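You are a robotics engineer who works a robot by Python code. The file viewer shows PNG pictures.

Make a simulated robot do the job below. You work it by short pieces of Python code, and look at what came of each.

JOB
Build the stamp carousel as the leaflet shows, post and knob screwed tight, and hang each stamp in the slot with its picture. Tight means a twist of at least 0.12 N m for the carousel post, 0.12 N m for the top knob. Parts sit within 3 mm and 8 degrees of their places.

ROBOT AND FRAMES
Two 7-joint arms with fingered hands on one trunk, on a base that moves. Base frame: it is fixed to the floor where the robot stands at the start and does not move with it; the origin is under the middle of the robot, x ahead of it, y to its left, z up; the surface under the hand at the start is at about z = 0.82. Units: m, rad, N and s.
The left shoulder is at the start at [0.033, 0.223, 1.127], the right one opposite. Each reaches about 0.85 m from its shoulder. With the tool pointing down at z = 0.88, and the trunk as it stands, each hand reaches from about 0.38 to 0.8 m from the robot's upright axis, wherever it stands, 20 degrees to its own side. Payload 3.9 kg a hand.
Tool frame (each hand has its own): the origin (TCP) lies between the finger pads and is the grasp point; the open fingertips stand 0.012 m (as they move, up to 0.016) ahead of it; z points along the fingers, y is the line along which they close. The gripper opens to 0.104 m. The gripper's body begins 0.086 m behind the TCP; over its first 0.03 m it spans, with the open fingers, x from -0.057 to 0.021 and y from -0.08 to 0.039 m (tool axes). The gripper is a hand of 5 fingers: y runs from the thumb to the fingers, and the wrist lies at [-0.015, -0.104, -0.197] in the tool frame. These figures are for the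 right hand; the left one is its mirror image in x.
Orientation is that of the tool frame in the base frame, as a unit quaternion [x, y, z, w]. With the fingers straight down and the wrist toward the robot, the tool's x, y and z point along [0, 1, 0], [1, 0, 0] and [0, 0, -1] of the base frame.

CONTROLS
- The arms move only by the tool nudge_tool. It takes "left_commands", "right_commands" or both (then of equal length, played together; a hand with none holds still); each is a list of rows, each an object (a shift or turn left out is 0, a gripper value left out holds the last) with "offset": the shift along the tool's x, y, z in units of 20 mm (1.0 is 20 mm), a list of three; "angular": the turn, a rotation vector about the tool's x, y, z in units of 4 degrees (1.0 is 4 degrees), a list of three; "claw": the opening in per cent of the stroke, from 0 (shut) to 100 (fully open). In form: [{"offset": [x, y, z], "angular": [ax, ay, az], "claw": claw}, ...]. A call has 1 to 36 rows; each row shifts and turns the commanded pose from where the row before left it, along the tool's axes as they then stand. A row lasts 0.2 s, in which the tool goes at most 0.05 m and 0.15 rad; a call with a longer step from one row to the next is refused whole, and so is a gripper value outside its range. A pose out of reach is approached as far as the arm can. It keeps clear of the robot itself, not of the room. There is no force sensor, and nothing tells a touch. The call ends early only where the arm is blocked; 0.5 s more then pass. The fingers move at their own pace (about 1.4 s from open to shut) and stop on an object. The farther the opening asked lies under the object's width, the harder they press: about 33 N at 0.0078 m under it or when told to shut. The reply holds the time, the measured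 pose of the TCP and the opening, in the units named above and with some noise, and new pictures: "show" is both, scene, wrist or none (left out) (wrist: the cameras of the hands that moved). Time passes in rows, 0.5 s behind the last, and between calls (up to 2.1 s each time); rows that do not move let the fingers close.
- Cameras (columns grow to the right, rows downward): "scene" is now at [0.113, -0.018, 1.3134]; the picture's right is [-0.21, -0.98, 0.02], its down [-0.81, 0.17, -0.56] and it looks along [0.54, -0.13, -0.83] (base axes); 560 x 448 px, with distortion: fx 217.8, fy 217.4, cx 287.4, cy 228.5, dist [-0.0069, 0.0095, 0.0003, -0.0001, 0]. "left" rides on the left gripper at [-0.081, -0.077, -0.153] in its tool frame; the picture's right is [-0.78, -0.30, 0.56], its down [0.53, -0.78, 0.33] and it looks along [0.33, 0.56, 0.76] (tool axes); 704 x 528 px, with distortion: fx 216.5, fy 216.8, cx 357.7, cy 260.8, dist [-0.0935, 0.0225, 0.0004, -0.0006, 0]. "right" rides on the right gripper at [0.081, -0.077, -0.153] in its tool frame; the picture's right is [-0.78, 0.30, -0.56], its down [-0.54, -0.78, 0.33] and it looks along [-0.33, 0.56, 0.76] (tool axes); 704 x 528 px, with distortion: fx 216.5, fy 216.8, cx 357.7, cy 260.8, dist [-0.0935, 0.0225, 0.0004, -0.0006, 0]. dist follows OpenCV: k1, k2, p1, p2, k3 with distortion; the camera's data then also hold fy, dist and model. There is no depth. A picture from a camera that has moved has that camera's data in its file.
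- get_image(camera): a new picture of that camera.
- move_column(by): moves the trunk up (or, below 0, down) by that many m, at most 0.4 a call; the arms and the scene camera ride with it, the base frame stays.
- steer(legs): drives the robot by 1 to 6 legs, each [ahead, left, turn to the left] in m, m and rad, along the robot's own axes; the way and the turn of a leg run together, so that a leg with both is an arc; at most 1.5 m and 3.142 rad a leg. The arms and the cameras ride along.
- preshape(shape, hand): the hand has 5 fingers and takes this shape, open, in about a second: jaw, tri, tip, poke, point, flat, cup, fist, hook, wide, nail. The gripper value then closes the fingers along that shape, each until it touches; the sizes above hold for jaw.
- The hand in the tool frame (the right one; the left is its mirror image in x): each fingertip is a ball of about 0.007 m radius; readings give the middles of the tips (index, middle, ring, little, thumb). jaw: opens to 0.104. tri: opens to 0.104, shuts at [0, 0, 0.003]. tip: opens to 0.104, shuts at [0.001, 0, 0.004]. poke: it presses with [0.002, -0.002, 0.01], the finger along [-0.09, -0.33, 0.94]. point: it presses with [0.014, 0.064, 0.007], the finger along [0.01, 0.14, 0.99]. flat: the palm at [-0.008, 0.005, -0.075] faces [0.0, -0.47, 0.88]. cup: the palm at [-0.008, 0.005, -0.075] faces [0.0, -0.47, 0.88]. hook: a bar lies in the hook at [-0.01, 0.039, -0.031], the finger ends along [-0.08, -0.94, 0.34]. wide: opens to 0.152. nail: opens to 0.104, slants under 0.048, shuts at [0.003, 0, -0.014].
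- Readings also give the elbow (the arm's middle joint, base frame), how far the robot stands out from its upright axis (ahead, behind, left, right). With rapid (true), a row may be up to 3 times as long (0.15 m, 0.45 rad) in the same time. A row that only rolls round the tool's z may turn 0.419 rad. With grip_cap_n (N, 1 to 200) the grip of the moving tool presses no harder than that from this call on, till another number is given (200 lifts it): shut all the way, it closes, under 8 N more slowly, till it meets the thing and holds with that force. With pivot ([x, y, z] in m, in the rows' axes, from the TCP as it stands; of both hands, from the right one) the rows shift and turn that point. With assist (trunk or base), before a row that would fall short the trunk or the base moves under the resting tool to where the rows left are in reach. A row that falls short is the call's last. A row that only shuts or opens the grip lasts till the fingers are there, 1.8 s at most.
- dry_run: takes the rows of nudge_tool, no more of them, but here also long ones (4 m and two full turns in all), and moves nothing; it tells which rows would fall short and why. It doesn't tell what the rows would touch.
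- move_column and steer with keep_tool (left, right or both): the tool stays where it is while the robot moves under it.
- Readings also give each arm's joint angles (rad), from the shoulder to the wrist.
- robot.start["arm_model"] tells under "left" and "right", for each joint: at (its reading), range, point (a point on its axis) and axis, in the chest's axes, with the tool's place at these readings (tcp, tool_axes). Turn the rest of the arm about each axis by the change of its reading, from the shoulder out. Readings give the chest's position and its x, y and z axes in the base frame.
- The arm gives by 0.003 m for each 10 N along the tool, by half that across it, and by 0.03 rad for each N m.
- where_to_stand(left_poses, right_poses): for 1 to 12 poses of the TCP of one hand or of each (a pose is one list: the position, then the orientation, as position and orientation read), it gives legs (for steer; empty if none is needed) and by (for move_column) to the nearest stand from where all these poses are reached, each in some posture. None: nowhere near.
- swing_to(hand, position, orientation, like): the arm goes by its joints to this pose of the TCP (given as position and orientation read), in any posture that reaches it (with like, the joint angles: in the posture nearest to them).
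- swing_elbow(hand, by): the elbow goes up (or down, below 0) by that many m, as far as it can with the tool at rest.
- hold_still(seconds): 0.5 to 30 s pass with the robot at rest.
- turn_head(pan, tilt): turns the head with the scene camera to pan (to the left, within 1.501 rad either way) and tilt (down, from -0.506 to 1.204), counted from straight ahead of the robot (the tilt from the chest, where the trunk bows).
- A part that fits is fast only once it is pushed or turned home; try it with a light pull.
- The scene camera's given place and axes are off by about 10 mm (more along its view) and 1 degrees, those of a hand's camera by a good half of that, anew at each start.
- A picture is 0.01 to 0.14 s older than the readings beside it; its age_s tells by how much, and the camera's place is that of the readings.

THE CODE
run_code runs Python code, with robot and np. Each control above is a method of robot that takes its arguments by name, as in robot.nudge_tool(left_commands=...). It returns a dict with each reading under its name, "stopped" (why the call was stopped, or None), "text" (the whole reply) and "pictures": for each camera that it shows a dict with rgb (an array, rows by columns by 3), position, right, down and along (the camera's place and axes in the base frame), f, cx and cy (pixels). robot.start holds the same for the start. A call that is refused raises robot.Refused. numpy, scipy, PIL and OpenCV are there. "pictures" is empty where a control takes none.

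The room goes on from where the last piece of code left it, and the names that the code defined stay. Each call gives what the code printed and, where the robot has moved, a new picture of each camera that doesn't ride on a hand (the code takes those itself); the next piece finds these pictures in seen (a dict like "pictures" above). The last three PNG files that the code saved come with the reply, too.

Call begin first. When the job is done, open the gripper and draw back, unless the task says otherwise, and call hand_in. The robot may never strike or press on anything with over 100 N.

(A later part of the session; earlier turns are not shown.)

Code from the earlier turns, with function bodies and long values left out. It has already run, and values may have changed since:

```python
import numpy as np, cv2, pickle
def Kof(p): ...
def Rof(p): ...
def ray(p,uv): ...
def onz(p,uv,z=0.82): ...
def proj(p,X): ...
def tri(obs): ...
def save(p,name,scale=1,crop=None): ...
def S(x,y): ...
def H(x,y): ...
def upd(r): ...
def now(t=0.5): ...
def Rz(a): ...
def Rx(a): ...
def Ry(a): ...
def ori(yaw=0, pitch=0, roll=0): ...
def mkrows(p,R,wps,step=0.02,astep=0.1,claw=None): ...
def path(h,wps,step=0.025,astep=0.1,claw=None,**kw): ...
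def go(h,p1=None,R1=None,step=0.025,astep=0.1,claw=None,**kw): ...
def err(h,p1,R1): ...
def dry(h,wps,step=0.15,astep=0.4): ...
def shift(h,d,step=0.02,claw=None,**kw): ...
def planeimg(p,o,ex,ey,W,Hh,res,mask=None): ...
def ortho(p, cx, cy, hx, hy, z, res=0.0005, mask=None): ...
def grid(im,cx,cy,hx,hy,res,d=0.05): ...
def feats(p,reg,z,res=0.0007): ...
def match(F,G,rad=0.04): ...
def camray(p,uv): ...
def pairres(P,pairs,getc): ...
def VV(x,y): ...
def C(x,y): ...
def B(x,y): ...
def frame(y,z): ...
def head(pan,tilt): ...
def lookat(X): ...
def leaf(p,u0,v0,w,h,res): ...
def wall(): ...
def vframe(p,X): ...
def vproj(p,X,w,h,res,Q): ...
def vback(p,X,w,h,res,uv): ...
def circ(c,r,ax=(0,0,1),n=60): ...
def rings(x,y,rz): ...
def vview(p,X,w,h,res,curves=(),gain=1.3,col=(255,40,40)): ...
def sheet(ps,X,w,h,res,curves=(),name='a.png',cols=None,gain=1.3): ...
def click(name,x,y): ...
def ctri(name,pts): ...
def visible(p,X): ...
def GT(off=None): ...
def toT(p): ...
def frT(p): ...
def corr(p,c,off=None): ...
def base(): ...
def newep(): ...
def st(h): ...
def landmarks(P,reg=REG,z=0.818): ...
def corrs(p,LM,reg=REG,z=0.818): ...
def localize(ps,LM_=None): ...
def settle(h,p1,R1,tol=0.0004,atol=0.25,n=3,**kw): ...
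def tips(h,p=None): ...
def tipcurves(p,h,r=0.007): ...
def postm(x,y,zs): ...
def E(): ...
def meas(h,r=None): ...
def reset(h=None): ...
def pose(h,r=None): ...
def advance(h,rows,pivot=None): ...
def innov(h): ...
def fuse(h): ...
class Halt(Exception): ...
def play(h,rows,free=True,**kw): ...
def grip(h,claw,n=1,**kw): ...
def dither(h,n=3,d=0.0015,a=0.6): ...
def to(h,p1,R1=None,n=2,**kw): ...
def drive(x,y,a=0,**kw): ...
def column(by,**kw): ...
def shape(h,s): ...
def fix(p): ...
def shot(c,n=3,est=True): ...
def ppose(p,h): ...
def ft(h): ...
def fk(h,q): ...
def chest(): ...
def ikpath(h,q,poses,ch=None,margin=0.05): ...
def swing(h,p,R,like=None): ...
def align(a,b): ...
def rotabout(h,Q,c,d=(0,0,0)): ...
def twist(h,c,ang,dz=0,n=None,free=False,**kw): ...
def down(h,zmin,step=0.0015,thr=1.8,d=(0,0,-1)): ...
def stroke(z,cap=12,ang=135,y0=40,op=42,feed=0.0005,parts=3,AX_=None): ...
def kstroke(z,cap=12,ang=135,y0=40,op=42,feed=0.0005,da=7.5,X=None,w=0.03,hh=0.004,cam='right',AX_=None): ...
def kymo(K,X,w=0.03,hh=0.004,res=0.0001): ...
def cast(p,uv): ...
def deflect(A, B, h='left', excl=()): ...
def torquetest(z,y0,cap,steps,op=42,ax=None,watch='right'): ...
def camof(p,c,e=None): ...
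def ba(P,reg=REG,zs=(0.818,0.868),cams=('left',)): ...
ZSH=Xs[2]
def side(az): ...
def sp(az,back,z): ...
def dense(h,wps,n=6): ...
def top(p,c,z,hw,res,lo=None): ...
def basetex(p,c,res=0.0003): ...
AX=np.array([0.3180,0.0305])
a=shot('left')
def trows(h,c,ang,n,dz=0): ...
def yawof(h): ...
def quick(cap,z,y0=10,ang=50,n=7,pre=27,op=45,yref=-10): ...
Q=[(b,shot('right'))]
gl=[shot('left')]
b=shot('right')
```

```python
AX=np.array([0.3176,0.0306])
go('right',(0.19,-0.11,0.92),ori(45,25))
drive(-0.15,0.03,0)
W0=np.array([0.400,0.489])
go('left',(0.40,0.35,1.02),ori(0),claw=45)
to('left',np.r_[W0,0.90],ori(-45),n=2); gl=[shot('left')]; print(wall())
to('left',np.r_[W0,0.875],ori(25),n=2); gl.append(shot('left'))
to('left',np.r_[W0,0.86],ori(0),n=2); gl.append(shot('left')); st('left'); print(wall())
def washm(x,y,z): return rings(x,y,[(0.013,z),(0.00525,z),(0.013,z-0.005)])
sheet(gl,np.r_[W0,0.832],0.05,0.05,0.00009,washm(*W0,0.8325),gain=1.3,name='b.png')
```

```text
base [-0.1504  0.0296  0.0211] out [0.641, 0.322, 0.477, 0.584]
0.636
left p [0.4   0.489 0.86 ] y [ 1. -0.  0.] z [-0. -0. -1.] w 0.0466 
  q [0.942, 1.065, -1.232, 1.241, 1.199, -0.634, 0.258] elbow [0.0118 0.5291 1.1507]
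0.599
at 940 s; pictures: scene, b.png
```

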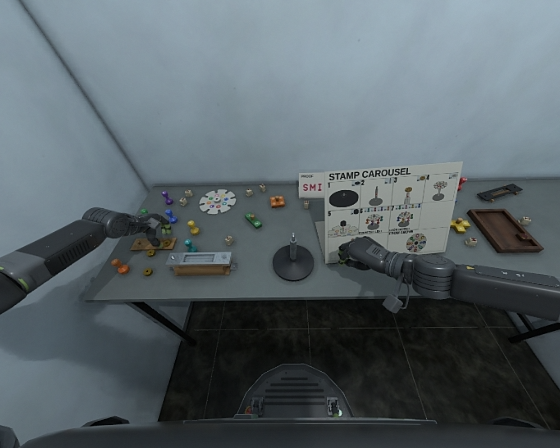

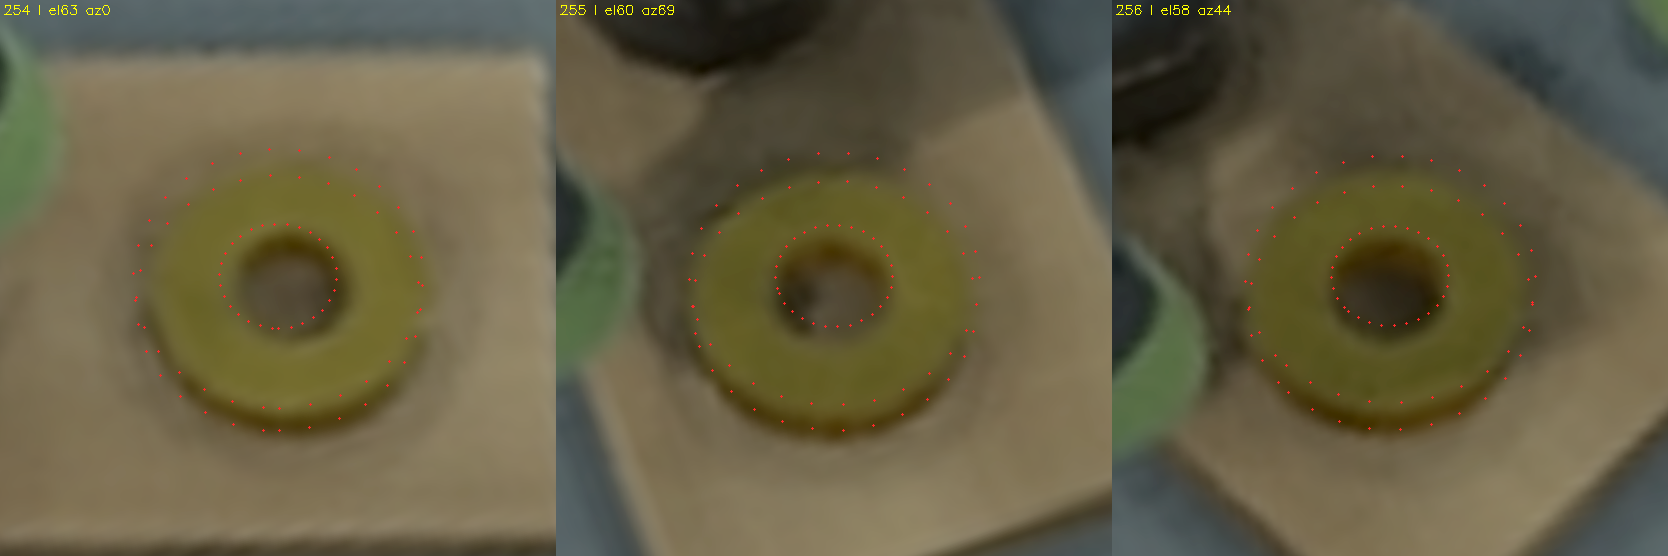

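```python
Xw,e=ctri('b.png',[(292,288),(833,290),(1389,289)]); print(Xw,e)
W0=np.array([0.3992,0.4882])
grip('left',34); to('left',np.r_[W0,0.845],ori(0),n=2,step=0.008); ft('left')
down('left',0.834,step=0.001,thr=1.3)
a=shot('left'); ft('left')
sheet([a],np.r_[W0,0.832],0.08,0.07,0.0001,washm(*W0,0.8315)+tipcurves(a,'left'),gain=1.3,name='b.png')
```

```text
[0.3992 0.4879 0.832 ] [0.25, 0.29, 0.32]
0.0361 [[-8.1, 25.0, 3.0], [9.7, 25.0, 4.0], [0.1, -25.8, 2.6]] (array([-0. ,  0.4,  0.3]), array([-0.2 , -0.28,  0.08]))
0.844 [0.1 0.5 1.3] | 0.843 [ 0.2  0.2 -0.5] | 0.842 [ 0.1 -0.3  0. ] | 0.841 [-0.3  0.7  0.2] | 0.84 [-0.3  0.2  0. ] | 0.839 [1.1 0.9 1.5] | 0.838 [1.1 0.9 2.4] | contact
0.0361 [[-8.1, 25.0, 3.0], [9.0, 23.5, 4.2], [0.1, -25.8, 2.6]] (array([1.1, 0.9, 2.4]), array([-0.2 , -0.28,  0.08]))
at 949 s; pictures: scene, b.png
```

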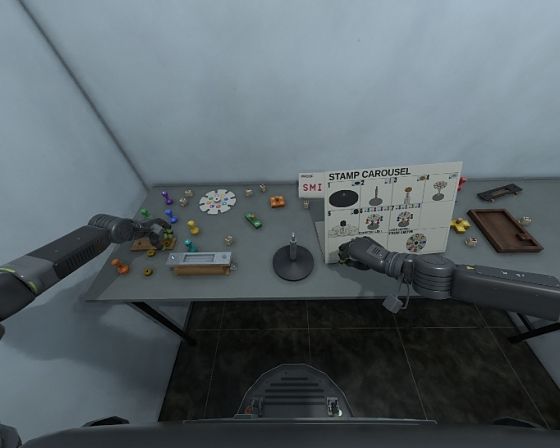

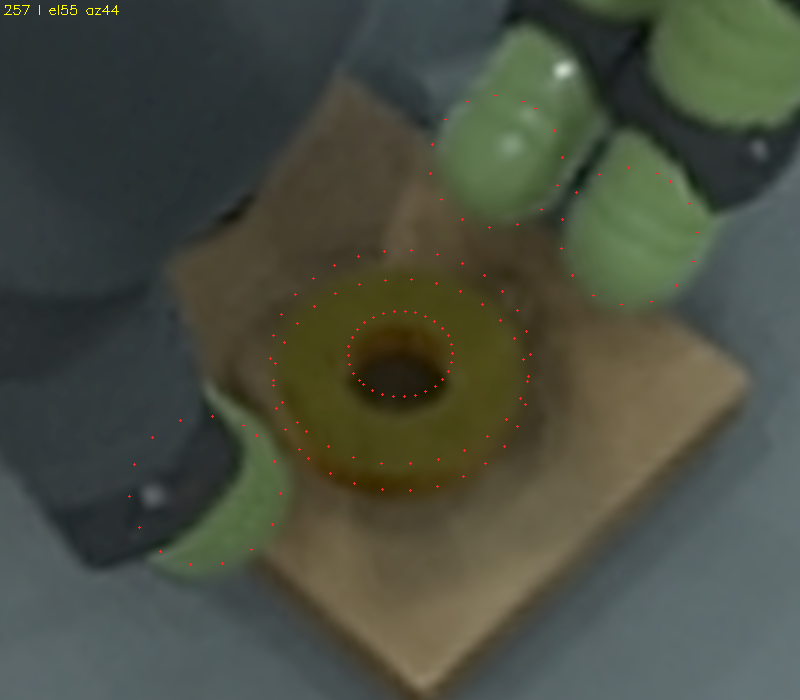

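```python
go('left',np.r_[W0,0.8398],ori(0),free=False)
grip('left',0,grip_cap_n=5); now(); ft('left'); g=[shot('left')]
shift('left',(0,0,0.012),step=0.004,free=False); ft('left'); g.append(shot('left'))
sheet(g,np.r_[W0,0.835],0.07,0.07,0.0001,washm(*W0,0.8315),gain=1.4,name='b.png')
```

```text
0.0134 [[-9.2, 11.4, 4.6], [8.0, 11.7, 2.2], [0.0, -13.3, 1.8]] (array([-1.1, -0.8,  3.1]), array([-0.2 , -0.28,  0.08]))
0.0098 [[-8.3, 10.3, 3.6], [8.6, 8.8, 3.2], [0.5, -10.8, 1.4]] (array([-0.1,  0.9,  0.4]), array([-0.2 , -0.28,  0.08]))
at 953 s; pictures: scene, b.png
```

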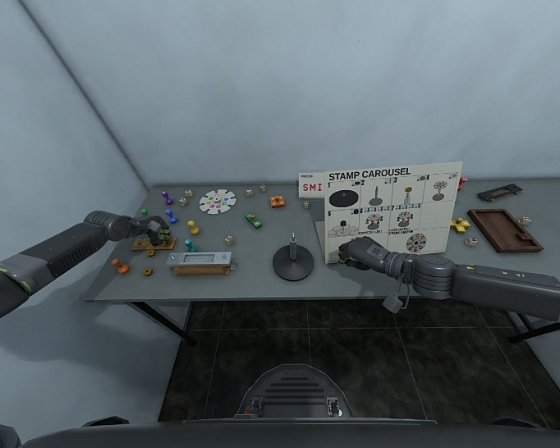

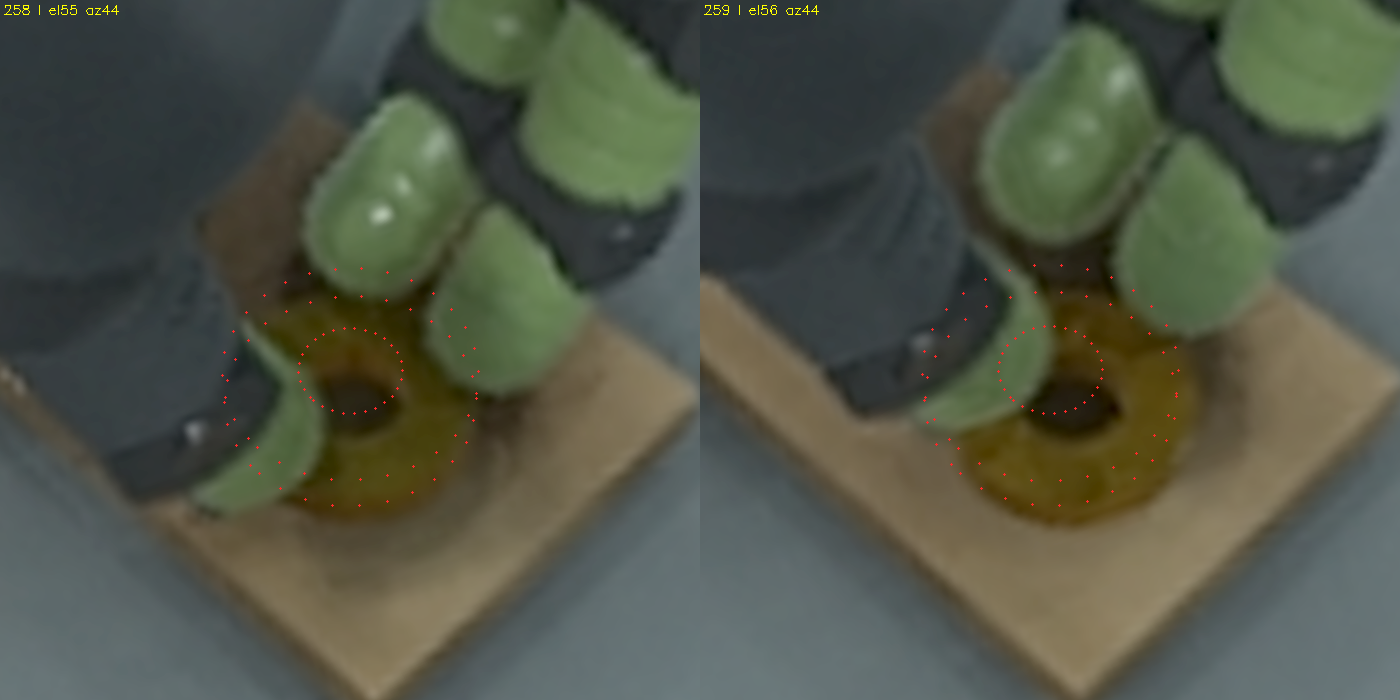

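```python
to('left',np.r_[W0,0.875],ori(0),n=1)
shape('left','nail'); grip('left',33); ft('left')
to('left',np.r_[W0,0.875],ori(-40),n=2); gl=[shot('left')]
to('left',np.r_[W0,0.85],ori(0),n=2); gl.append(shot('left')); ft('left')
sheet(gl,np.r_[W0,0.84],0.08,0.08,0.0001,washm(*W0,0.832)+tipcurves(gl[-1],'left'),gain=1.4,name='b.png')
```

```text
0.035 [[-1.8, 24.6, -14.2], [9.2, -4.0, -46.9], [-0.9, -25.5, -14.6]] (array([-1.3,  0.4,  0.7]), array([ 0.12, -0.23, -0.08]))
0.035 [[-1.2, 24.4, -13.7], [9.2, -4.0, -46.9], [-0.9, -25.5, -14.6]] (array([-0.8,  1.2,  0.3]), array([-0.2 , -0.28, -0.08]))
at 971 s; pictures: scene, b.png
```

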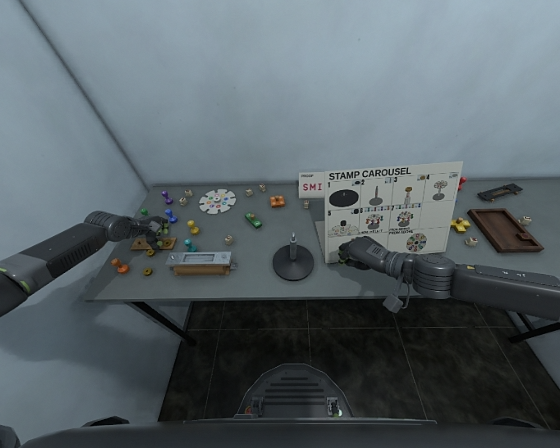

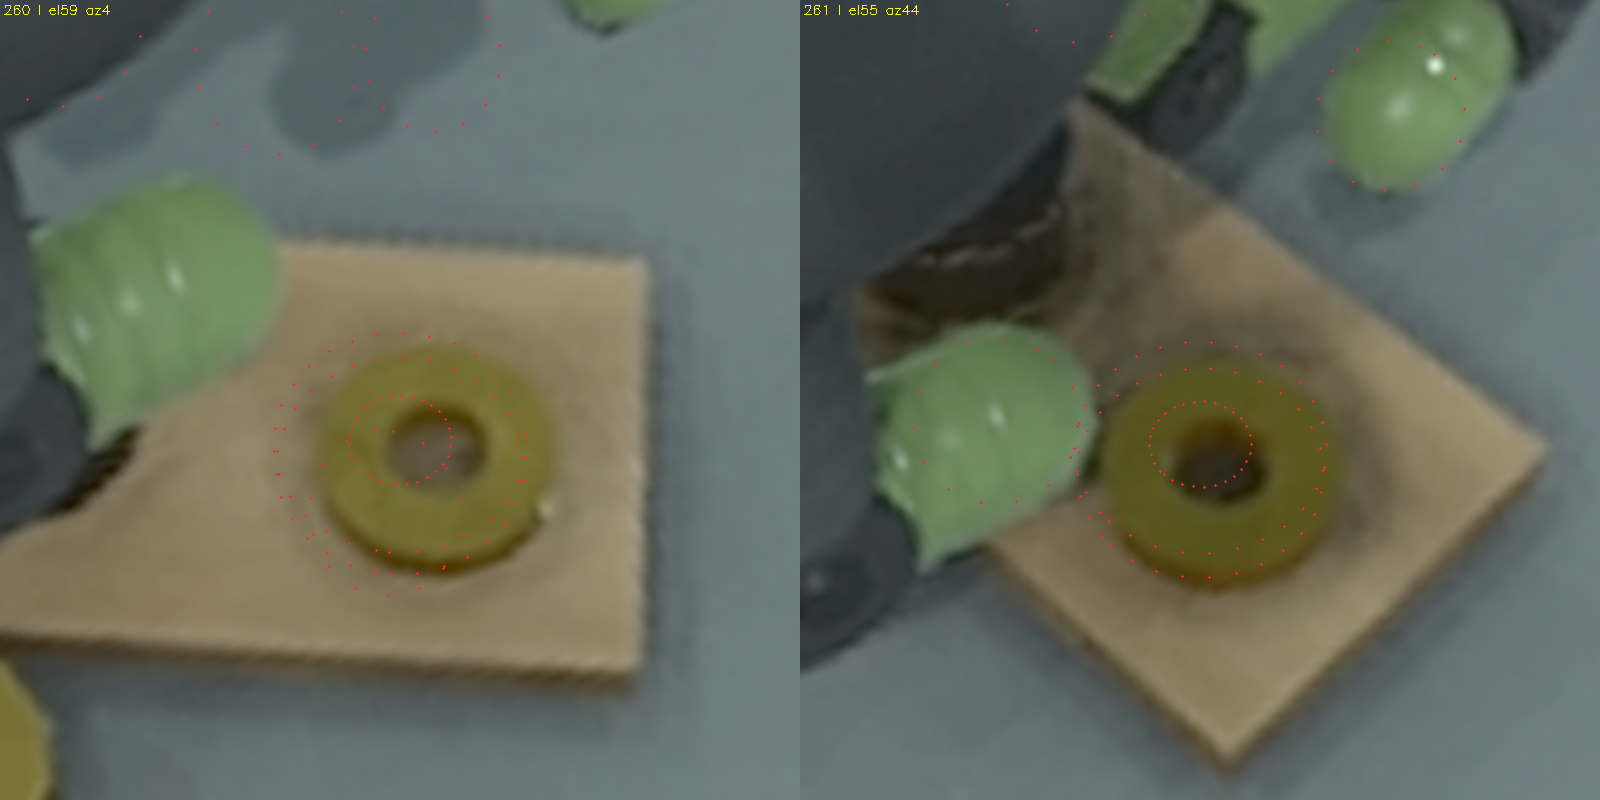

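```python
Xw,e=ctri('b.png',[(438,447),(1222,461)]); print(Xw,e)
W0=Xw[:2].copy()
PW=W0+np.array([0.0005,0.0018])
to('left',np.r_[PW,0.831],ori(0),n=2,step=0.006); ft('left')
down('left',0.816,step=0.001,thr=1.3)
a=shot('left'); ft('left')
sheet([a],np.r_[W0,0.832],0.08,0.07,0.0001,washm(*W0,Xw[2])+tipcurves(a,'left'),gain=1.4,name='b.png')
```

```text
[0.3982 0.4843 0.8335] [0.35, 0.39]
0.035 [[-1.2, 24.4, -13.7], [9.2, -4.0, -46.9], [-0.9, -25.5, -14.6]] (array([ 0.1, -0.5,  0.1]), array([ 0.09, -0.07, -0.01]))
0.83 [-0.2 -0.2  0.9] | 0.829 [ 0.3 -0.1  1.2] | 0.828 [ 0.9 -1.7 -0.3] | 0.827 [0.2 0.1 0.6] | 0.826 [ 0.7 -0.1  1.5] | 0.825 [ 1.  -0.2 -0.9] | 0.824 [ 0.2 -0.1  0.3] | 0.823 [-0.3  0.2  0.7] | 0.822 [ 0.2  0.7 -0.4] | 0.821 [ 0.3 -0.1  0.4] | 0.82 [ 0.  -0.3  1.2] | 0.819 [ 0.3 -0.2  2.4] | 0.818 [ 0.7 -0.2  3. ] | contact
0.0345 [[-1.5, 24.4, -14.2], [9.2, -4.0, -46.9], [-0.9, -25.5, -14.6]] (array([ 0.7, -0.2,  3. ]), array([ 0.02, -0.57, -0.01]))
at 983 s; pictures: scene, b.png
```

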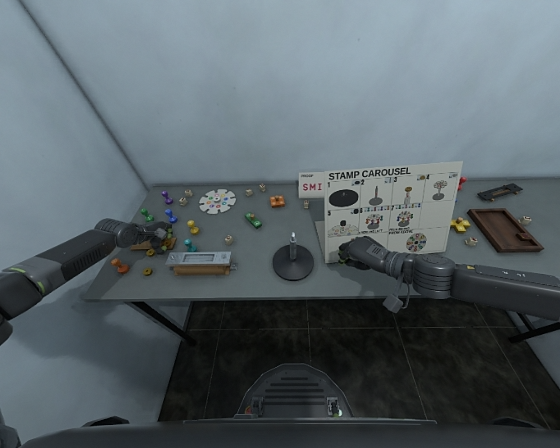

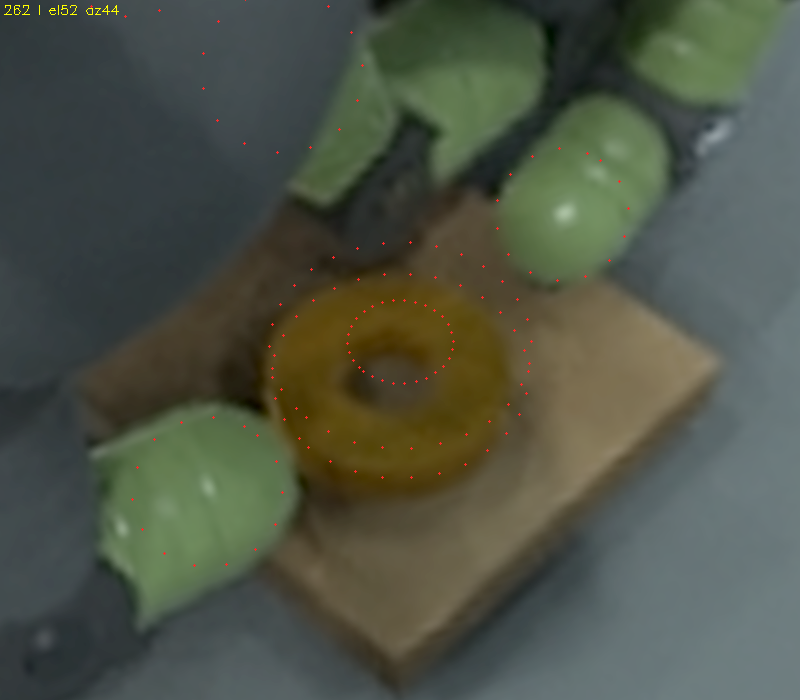

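```python
go('left',np.r_[PW,0.8203],ori(0),free=False)
grip('left',0,grip_cap_n=5); ft('left'); g=[shot('left',2)]
shift('left',(0,0,0.024),step=0.008,free=False); ft('left'); g.append(shot('left'))
sheet(g,np.r_[W0,0.845],0.07,0.07,0.0001,gain=1.4,name='b.png')
```

```text
0.0202 [[-2.9, 17.0, -14.2], [8.5, -4.0, -53.1], [-3.4, -18.0, -14.7]] (array([-1.3,  0.5,  0.6]), array([ 0.  ,  0.  , -0.01]))
0.0191 [[-2.9, 17.0, -14.2], [8.5, -2.8, -57.2], [-3.4, -18.0, -14.7]] (array([-0.9,  1.1,  0.4]), array([ 0.07,  0.09, -0.08]))
at 986 s; pictures: scene, b.png
```

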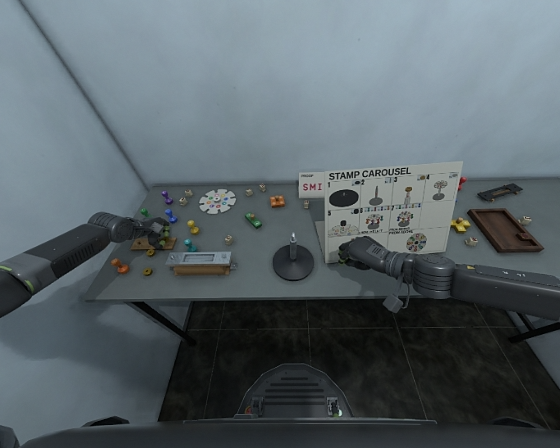

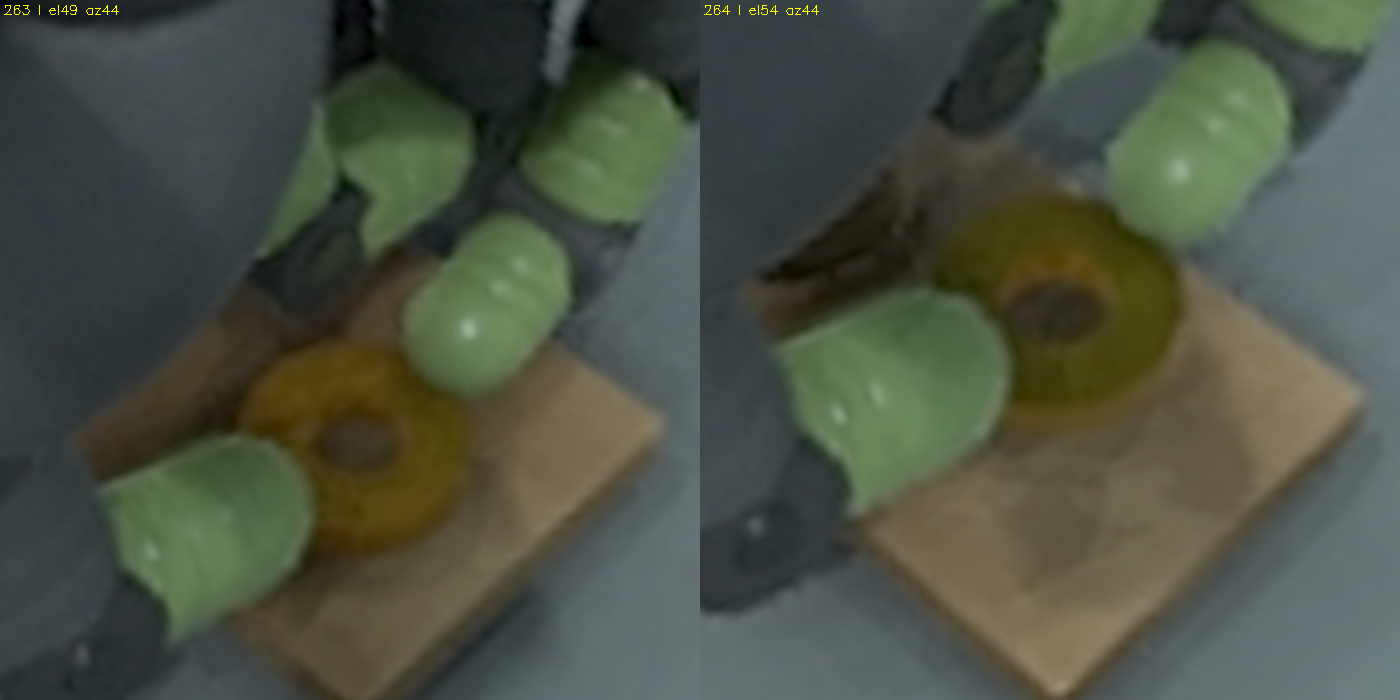

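```python
go('left',np.r_[PW,1.0],ori(0),step=0.02)
to('right',(0.255,-0.10,0.915),ori(45,25),n=2)
RW=ori(-70); wt=np.array([-0.003,-0.0005,-0.011])
def tcpfor(X,R,t): return np.array(X)-R@t
go('left',(0.33,0.15,1.01),ori(-40),step=0.02)
to('left',tcpfor(np.r_[AX,0.996],RW,wt),RW,n=2); ft('left')
a=shot('left'); b=shot('right')
sheet([a,b],np.r_[AX,0.982],0.06,0.07,0.00008,postm(*AX,ZSH)+washm(*AX,0.9985),gain=1.4,name='b.png')
```

```text
0.0196 [[-2.7, 16.1, -14.0], [8.5, -2.8, -57.2], [-2.7, -17.9, -15.5]] (array([0.7, 0.1, 0.9]), array([-0.07, -0.15, -0.04]))
at 1004 s; pictures: scene, b.png
```

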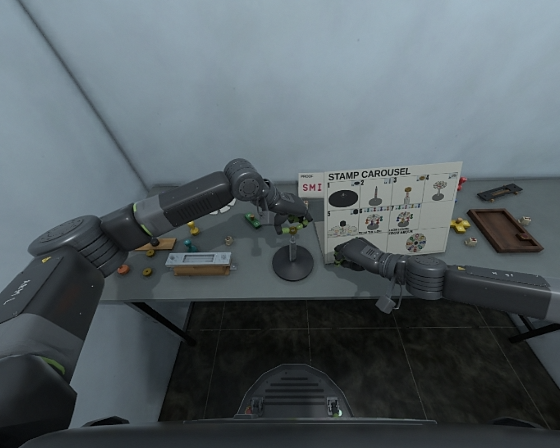

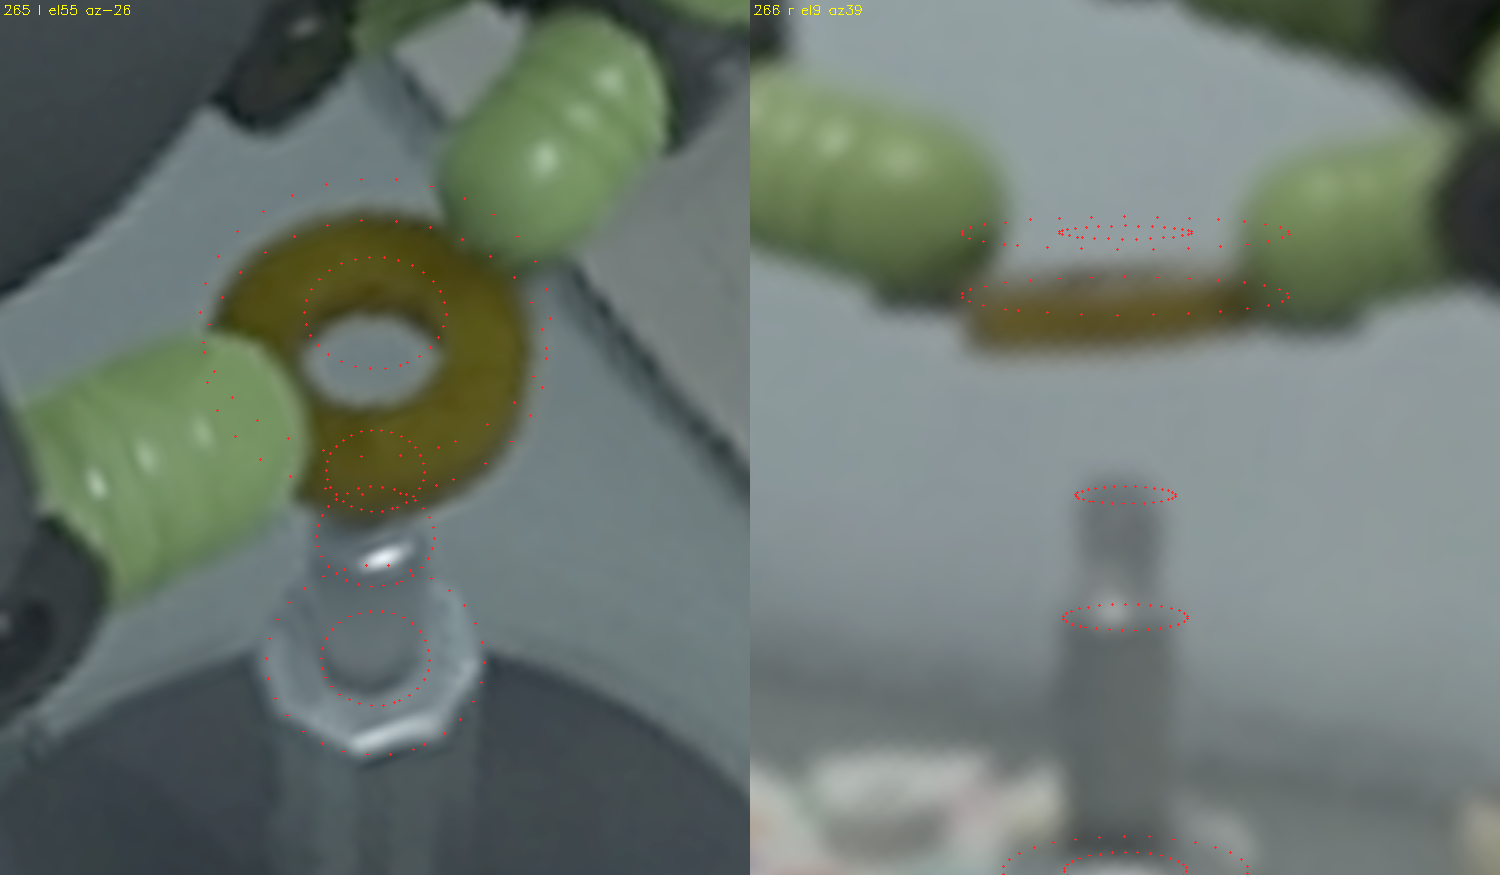

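```python
def dirv(az): return np.array([np.cos(np.radians(az)),np.sin(np.radians(az)),0])
p1,R1=rotabout('left',align(0.07*dirv(129)+[0,0,1],(0,0,1)),np.r_[AX,0.993],(0,0,-0.008))
go('left',p1,R1,step=0.003,free=False); g=[shot('left',2),shot('right',2)]
down('left',p1[2]-0.008,step=0.002); g+=[shot('left',2),shot('right',2)]; ft('left')
sheet(g,np.r_[AX,0.977],0.04,0.05,0.00009,postm(*AX,ZSH),gain=1.4,name='b.png')
```

```text
0.9749 [-0.9 -1.6  0.3] | 0.9729 [ 0.5 -0.2 -0.2] | 0.9709 [-0.1  0.   0.9] | 0.9689 [-0.   0.7  0.8] | 
0.0196 [[-2.7, 16.1, -14.0], [8.5, -2.8, -57.2], [-2.7, -17.9, -15.5]] (array([-0. ,  0.7,  0.8]), array([ 0.09,  0.1 , -0.15]))
at 1007 s; pictures: scene, b.png
```

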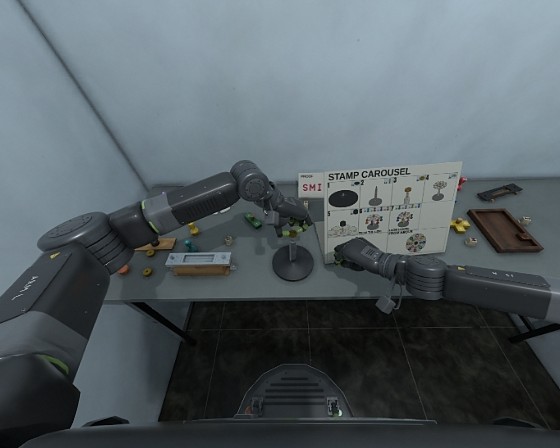

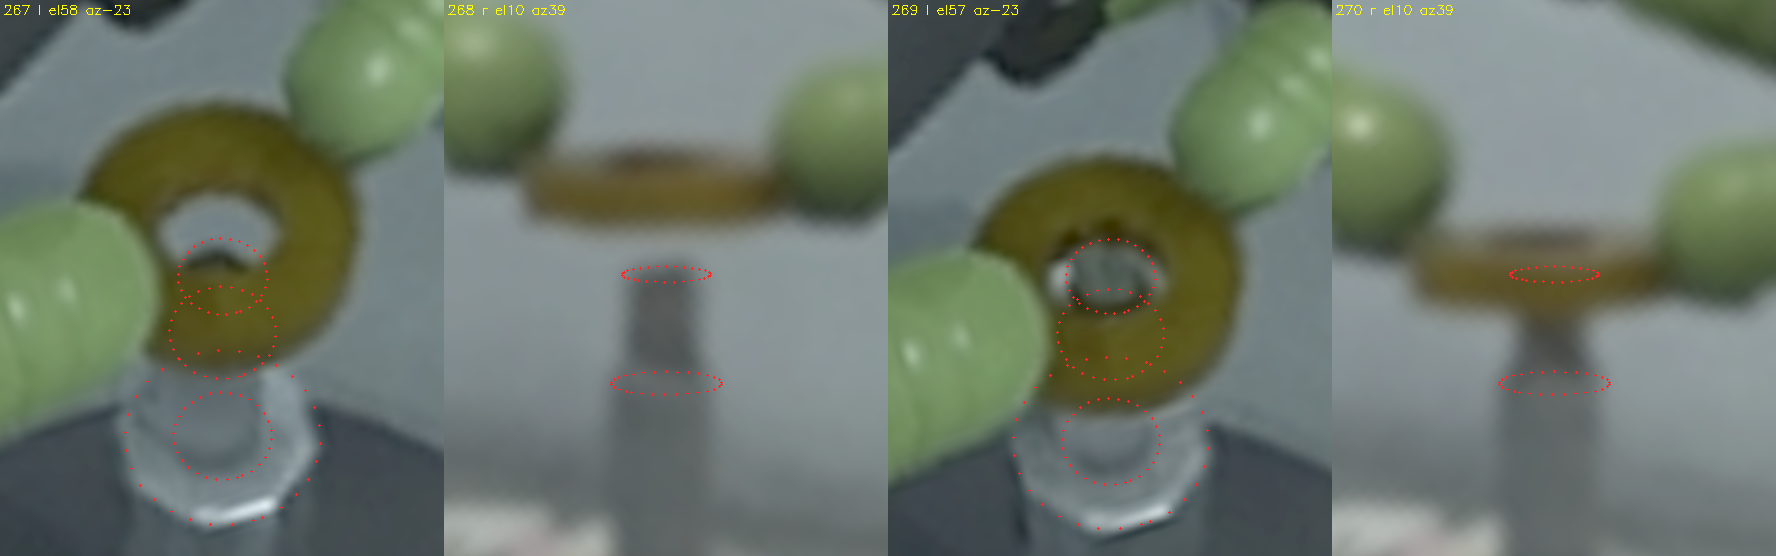

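```python
down('left',0.957,step=0.002); g=[shot('left',2),shot('right',2)]; ft('left')
sheet(g,np.r_[AX,0.965],0.05,0.06,0.00009,postm(*AX,ZSH),gain=1.4,name='b.png')
```

```text
0.9669 [-0.4 -0.6  0.9] | 0.9649 [ 1.1 -0.3 -0.5] | 0.9629 [ 0.4 -0.6 -0.8] | 0.9609 [ 0.3 -0.2  3.1] | contact
0.0199 [[-2.7, 16.1, -14.0], [8.5, -2.8, -57.2], [-2.7, -17.9, -15.5]] (array([ 0.3, -0.2,  3.1]), array([-0.02,  0.06, -0.15]))
at 1009 s; pictures: scene, b.png
```

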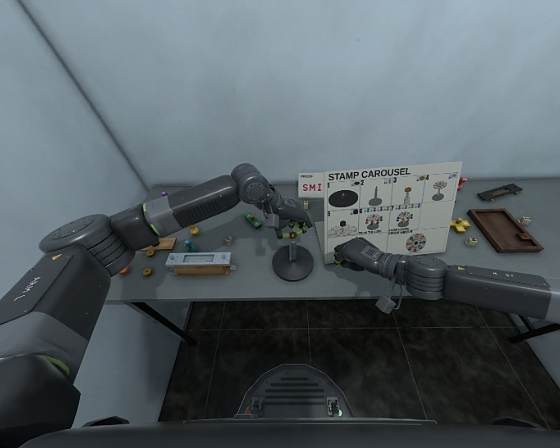

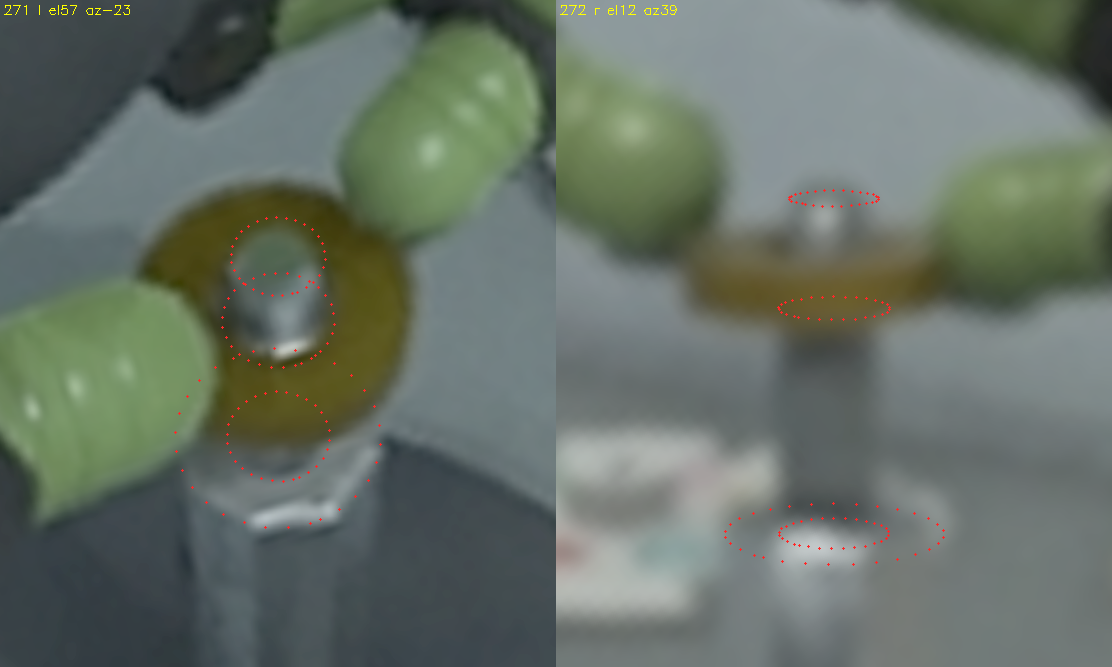

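```python
shift('left',0.0005*dirv(-51),free=False); print(innov('left'))
down('left',0.956,step=0.001); g=[shot('left',2),shot('right',2)]; ft('left')
sheet(g,np.r_[AX,0.965],0.05,0.06,0.00009,postm(*AX,ZSH),gain=1.4,name='b.png')
```

```text
(array([-0.1,  0.2,  3. ]), array([-0.02,  0.06, -0.15]))
0.9599 [ 0.7 -0.8 -0.5] | 0.9589 [ 0.7 -0.9  0.6] | 0.9579 [ 0.5 -0.4  0.8] | 0.9569 [-0.6 -0.2  0.5] | 0.956 [-0.9  1.3 -0.9] | 
0.0185 [[-2.7, 16.1, -14.0], [8.5, -2.8, -57.2], [-2.5, -17.9, -14.0]] (array([-0.9,  1.3, -0.9]), array([ 0.05,  0.21, -0.15]))
at 1012 s; pictures: scene, b.png
```

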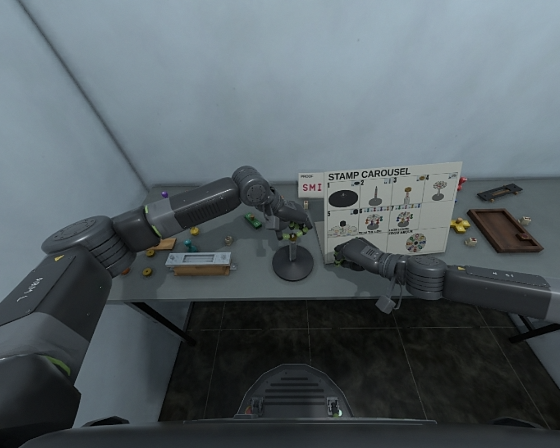

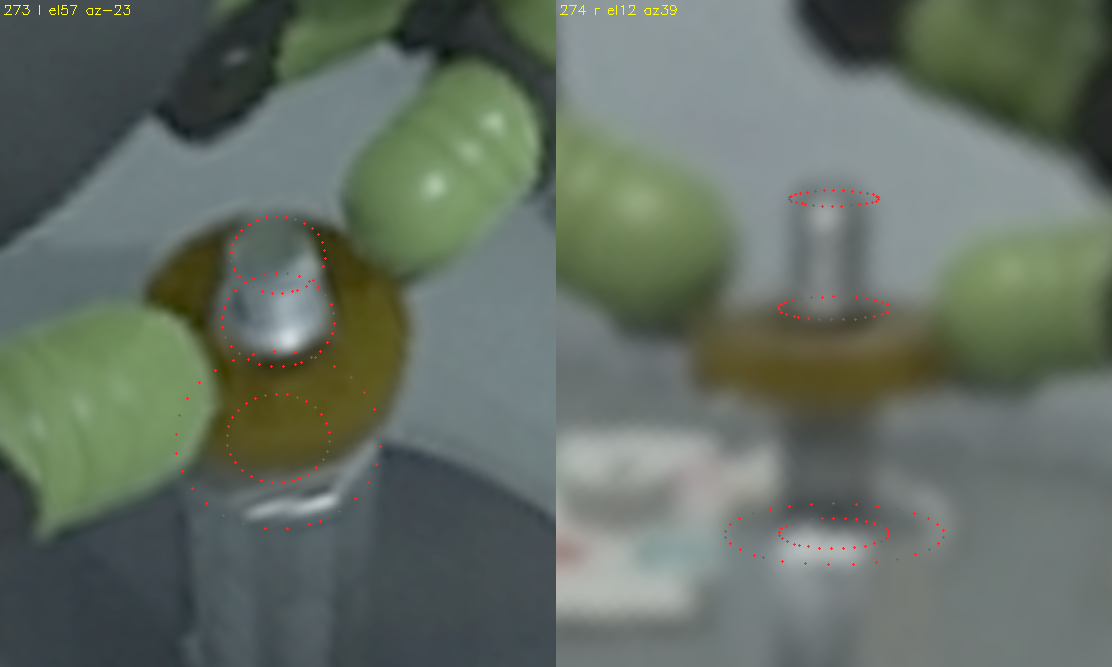

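```python
down('left',0.946,step=0.002,thr=2.2); g=[shot('right',2)]
grip('left',36); g.append(shot('right',2)); ft('left')
shift('left',(0,0,0.055),step=0.008); g.append(shot('right',3)); g.append(shot('left',3))
sheet(g,np.r_[AX,0.96],0.04,0.06,0.00009,postm(*AX,ZSH),gain=1.4,name='b.png')
```

```text
0.954 [ 0.6  0.4 -0.7] | 0.952 [ 0.3 -0.2 -0.2] | 0.95 [ 0.2 -0.9 -1.1] | 0.948 [-0.5 -0.1 -0.3] | 0.946 [-0.8 -0.4 -0.5] | 
0.0359 [[-1.8, 26.8, -12.5], [9.0, -3.8, -47.7], [-0.9, -27.3, -15.2]] (array([-0.7, -0.7, -0.3]), array([ 0.09,  0.1 , -0.15]))
at 1018 s; pictures: scene, b.png
```

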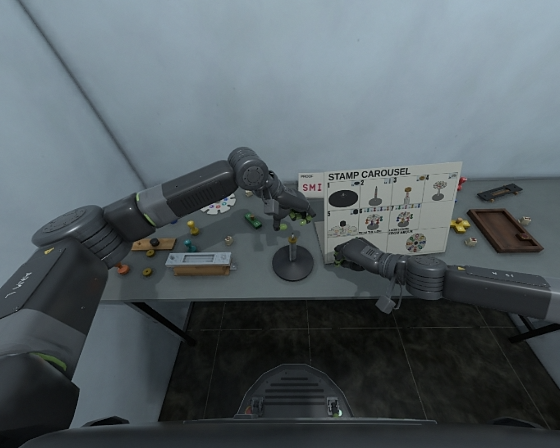

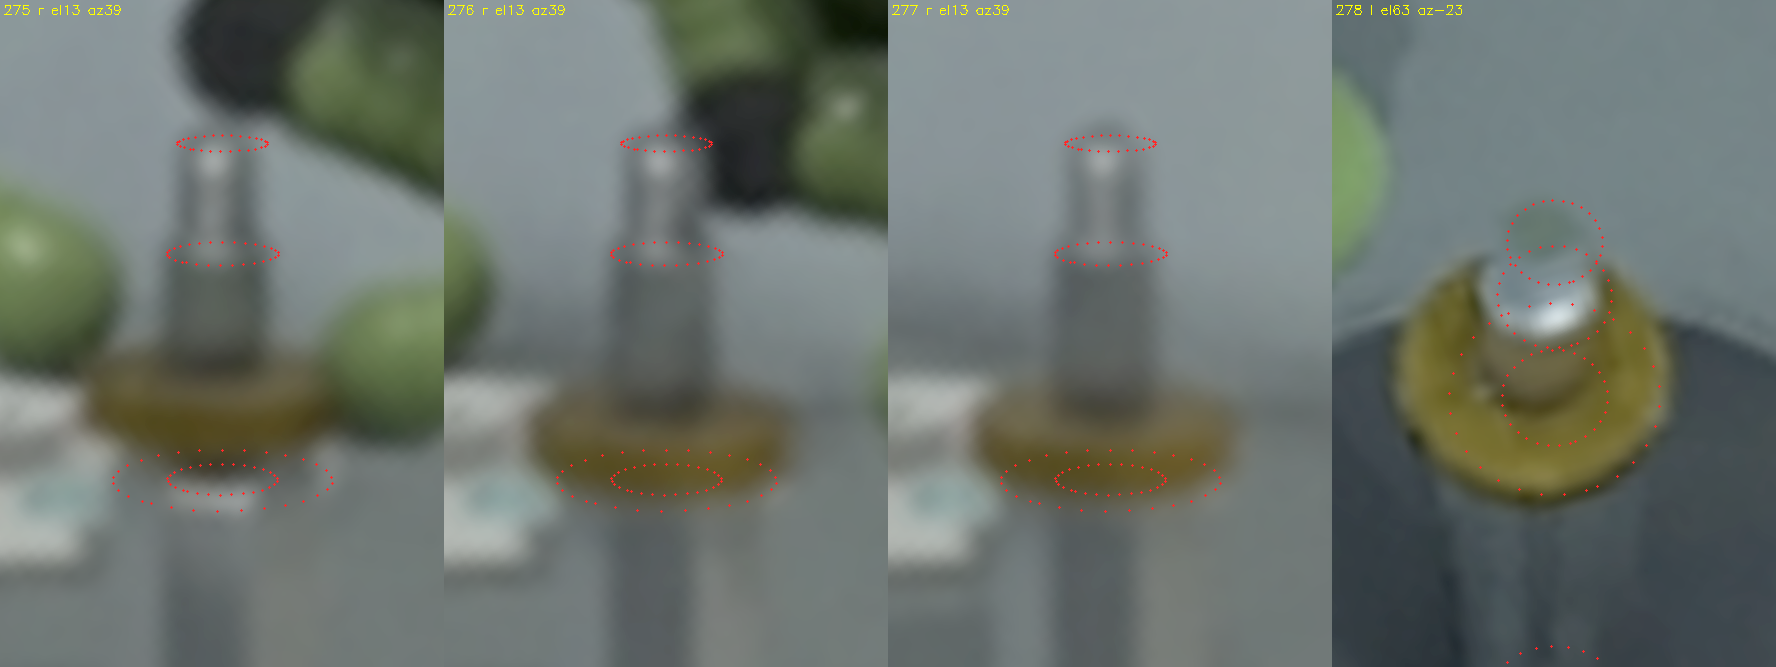

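```python
go('left',(0.36,0.20,1.03),ori(-20)); shape('left','tri'); grip('left',45)
go('right',(0.15,-0.20,1.02),ori(45,25)); st('right')
drive(-0.03,0.03,0); st('right')
D0=np.array([0.634,0.352]); DS=[]
for p_,o_ in [((0.58,0.40,0.92),(0,0,0)),((0.62,0.36,0.88),(-30,0,0)),((0.634,0.352,0.87),(25,0,0)),((0.56,0.27,0.89),(10,30,0))]:
    t=dry('left',[(p_,ori(*o_))])
    if not t.startswith('every'): print(p_,o_,t[:100]); continue
    to('left',p_,ori(*o_),n=2); DS.append(shot('left')); print(wall())
sheet(DS,np.r_[D0,0.82],0.06,0.05,0.00012,gain=1.0,name='b.png')
save(np.hstack([grid(ortho(p,*D0,0.09,0.09,0.8145,0.0002)[0],*D0,0.09,0.09,0.0002,0.02) for p in (DS[0],DS[2])]),'a.png')
```

```text
right p [ 0.1503 -0.2012  1.0209] y [0.6413 0.6412 0.4213] z [ 0.2982  0.2977 -0.9069] w 0.0 
  q [1.089, 1.765, -1.593, 2.475, 1.286, -0.119, -0.075] elbow [-0.1807 -0.5174  1.2754]
base [-0.027   0.0253 -0.2654] out [0.575, 0.32, 0.532, 0.617]
right p [ 0.2735 -0.2012  1.0206] y [0.6422 0.6418 0.4191] z [ 0.297   0.2956 -0.9079] w 0.0 
  q [1.089, 1.763, -1.595, 2.473, 1.286, -0.119, -0.072] elbow [-0.0565 -0.5201  1.275 ]
0.561
0.494
0.472
0.536
at 1052 s; pictures: scene, b.png, a.png
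```

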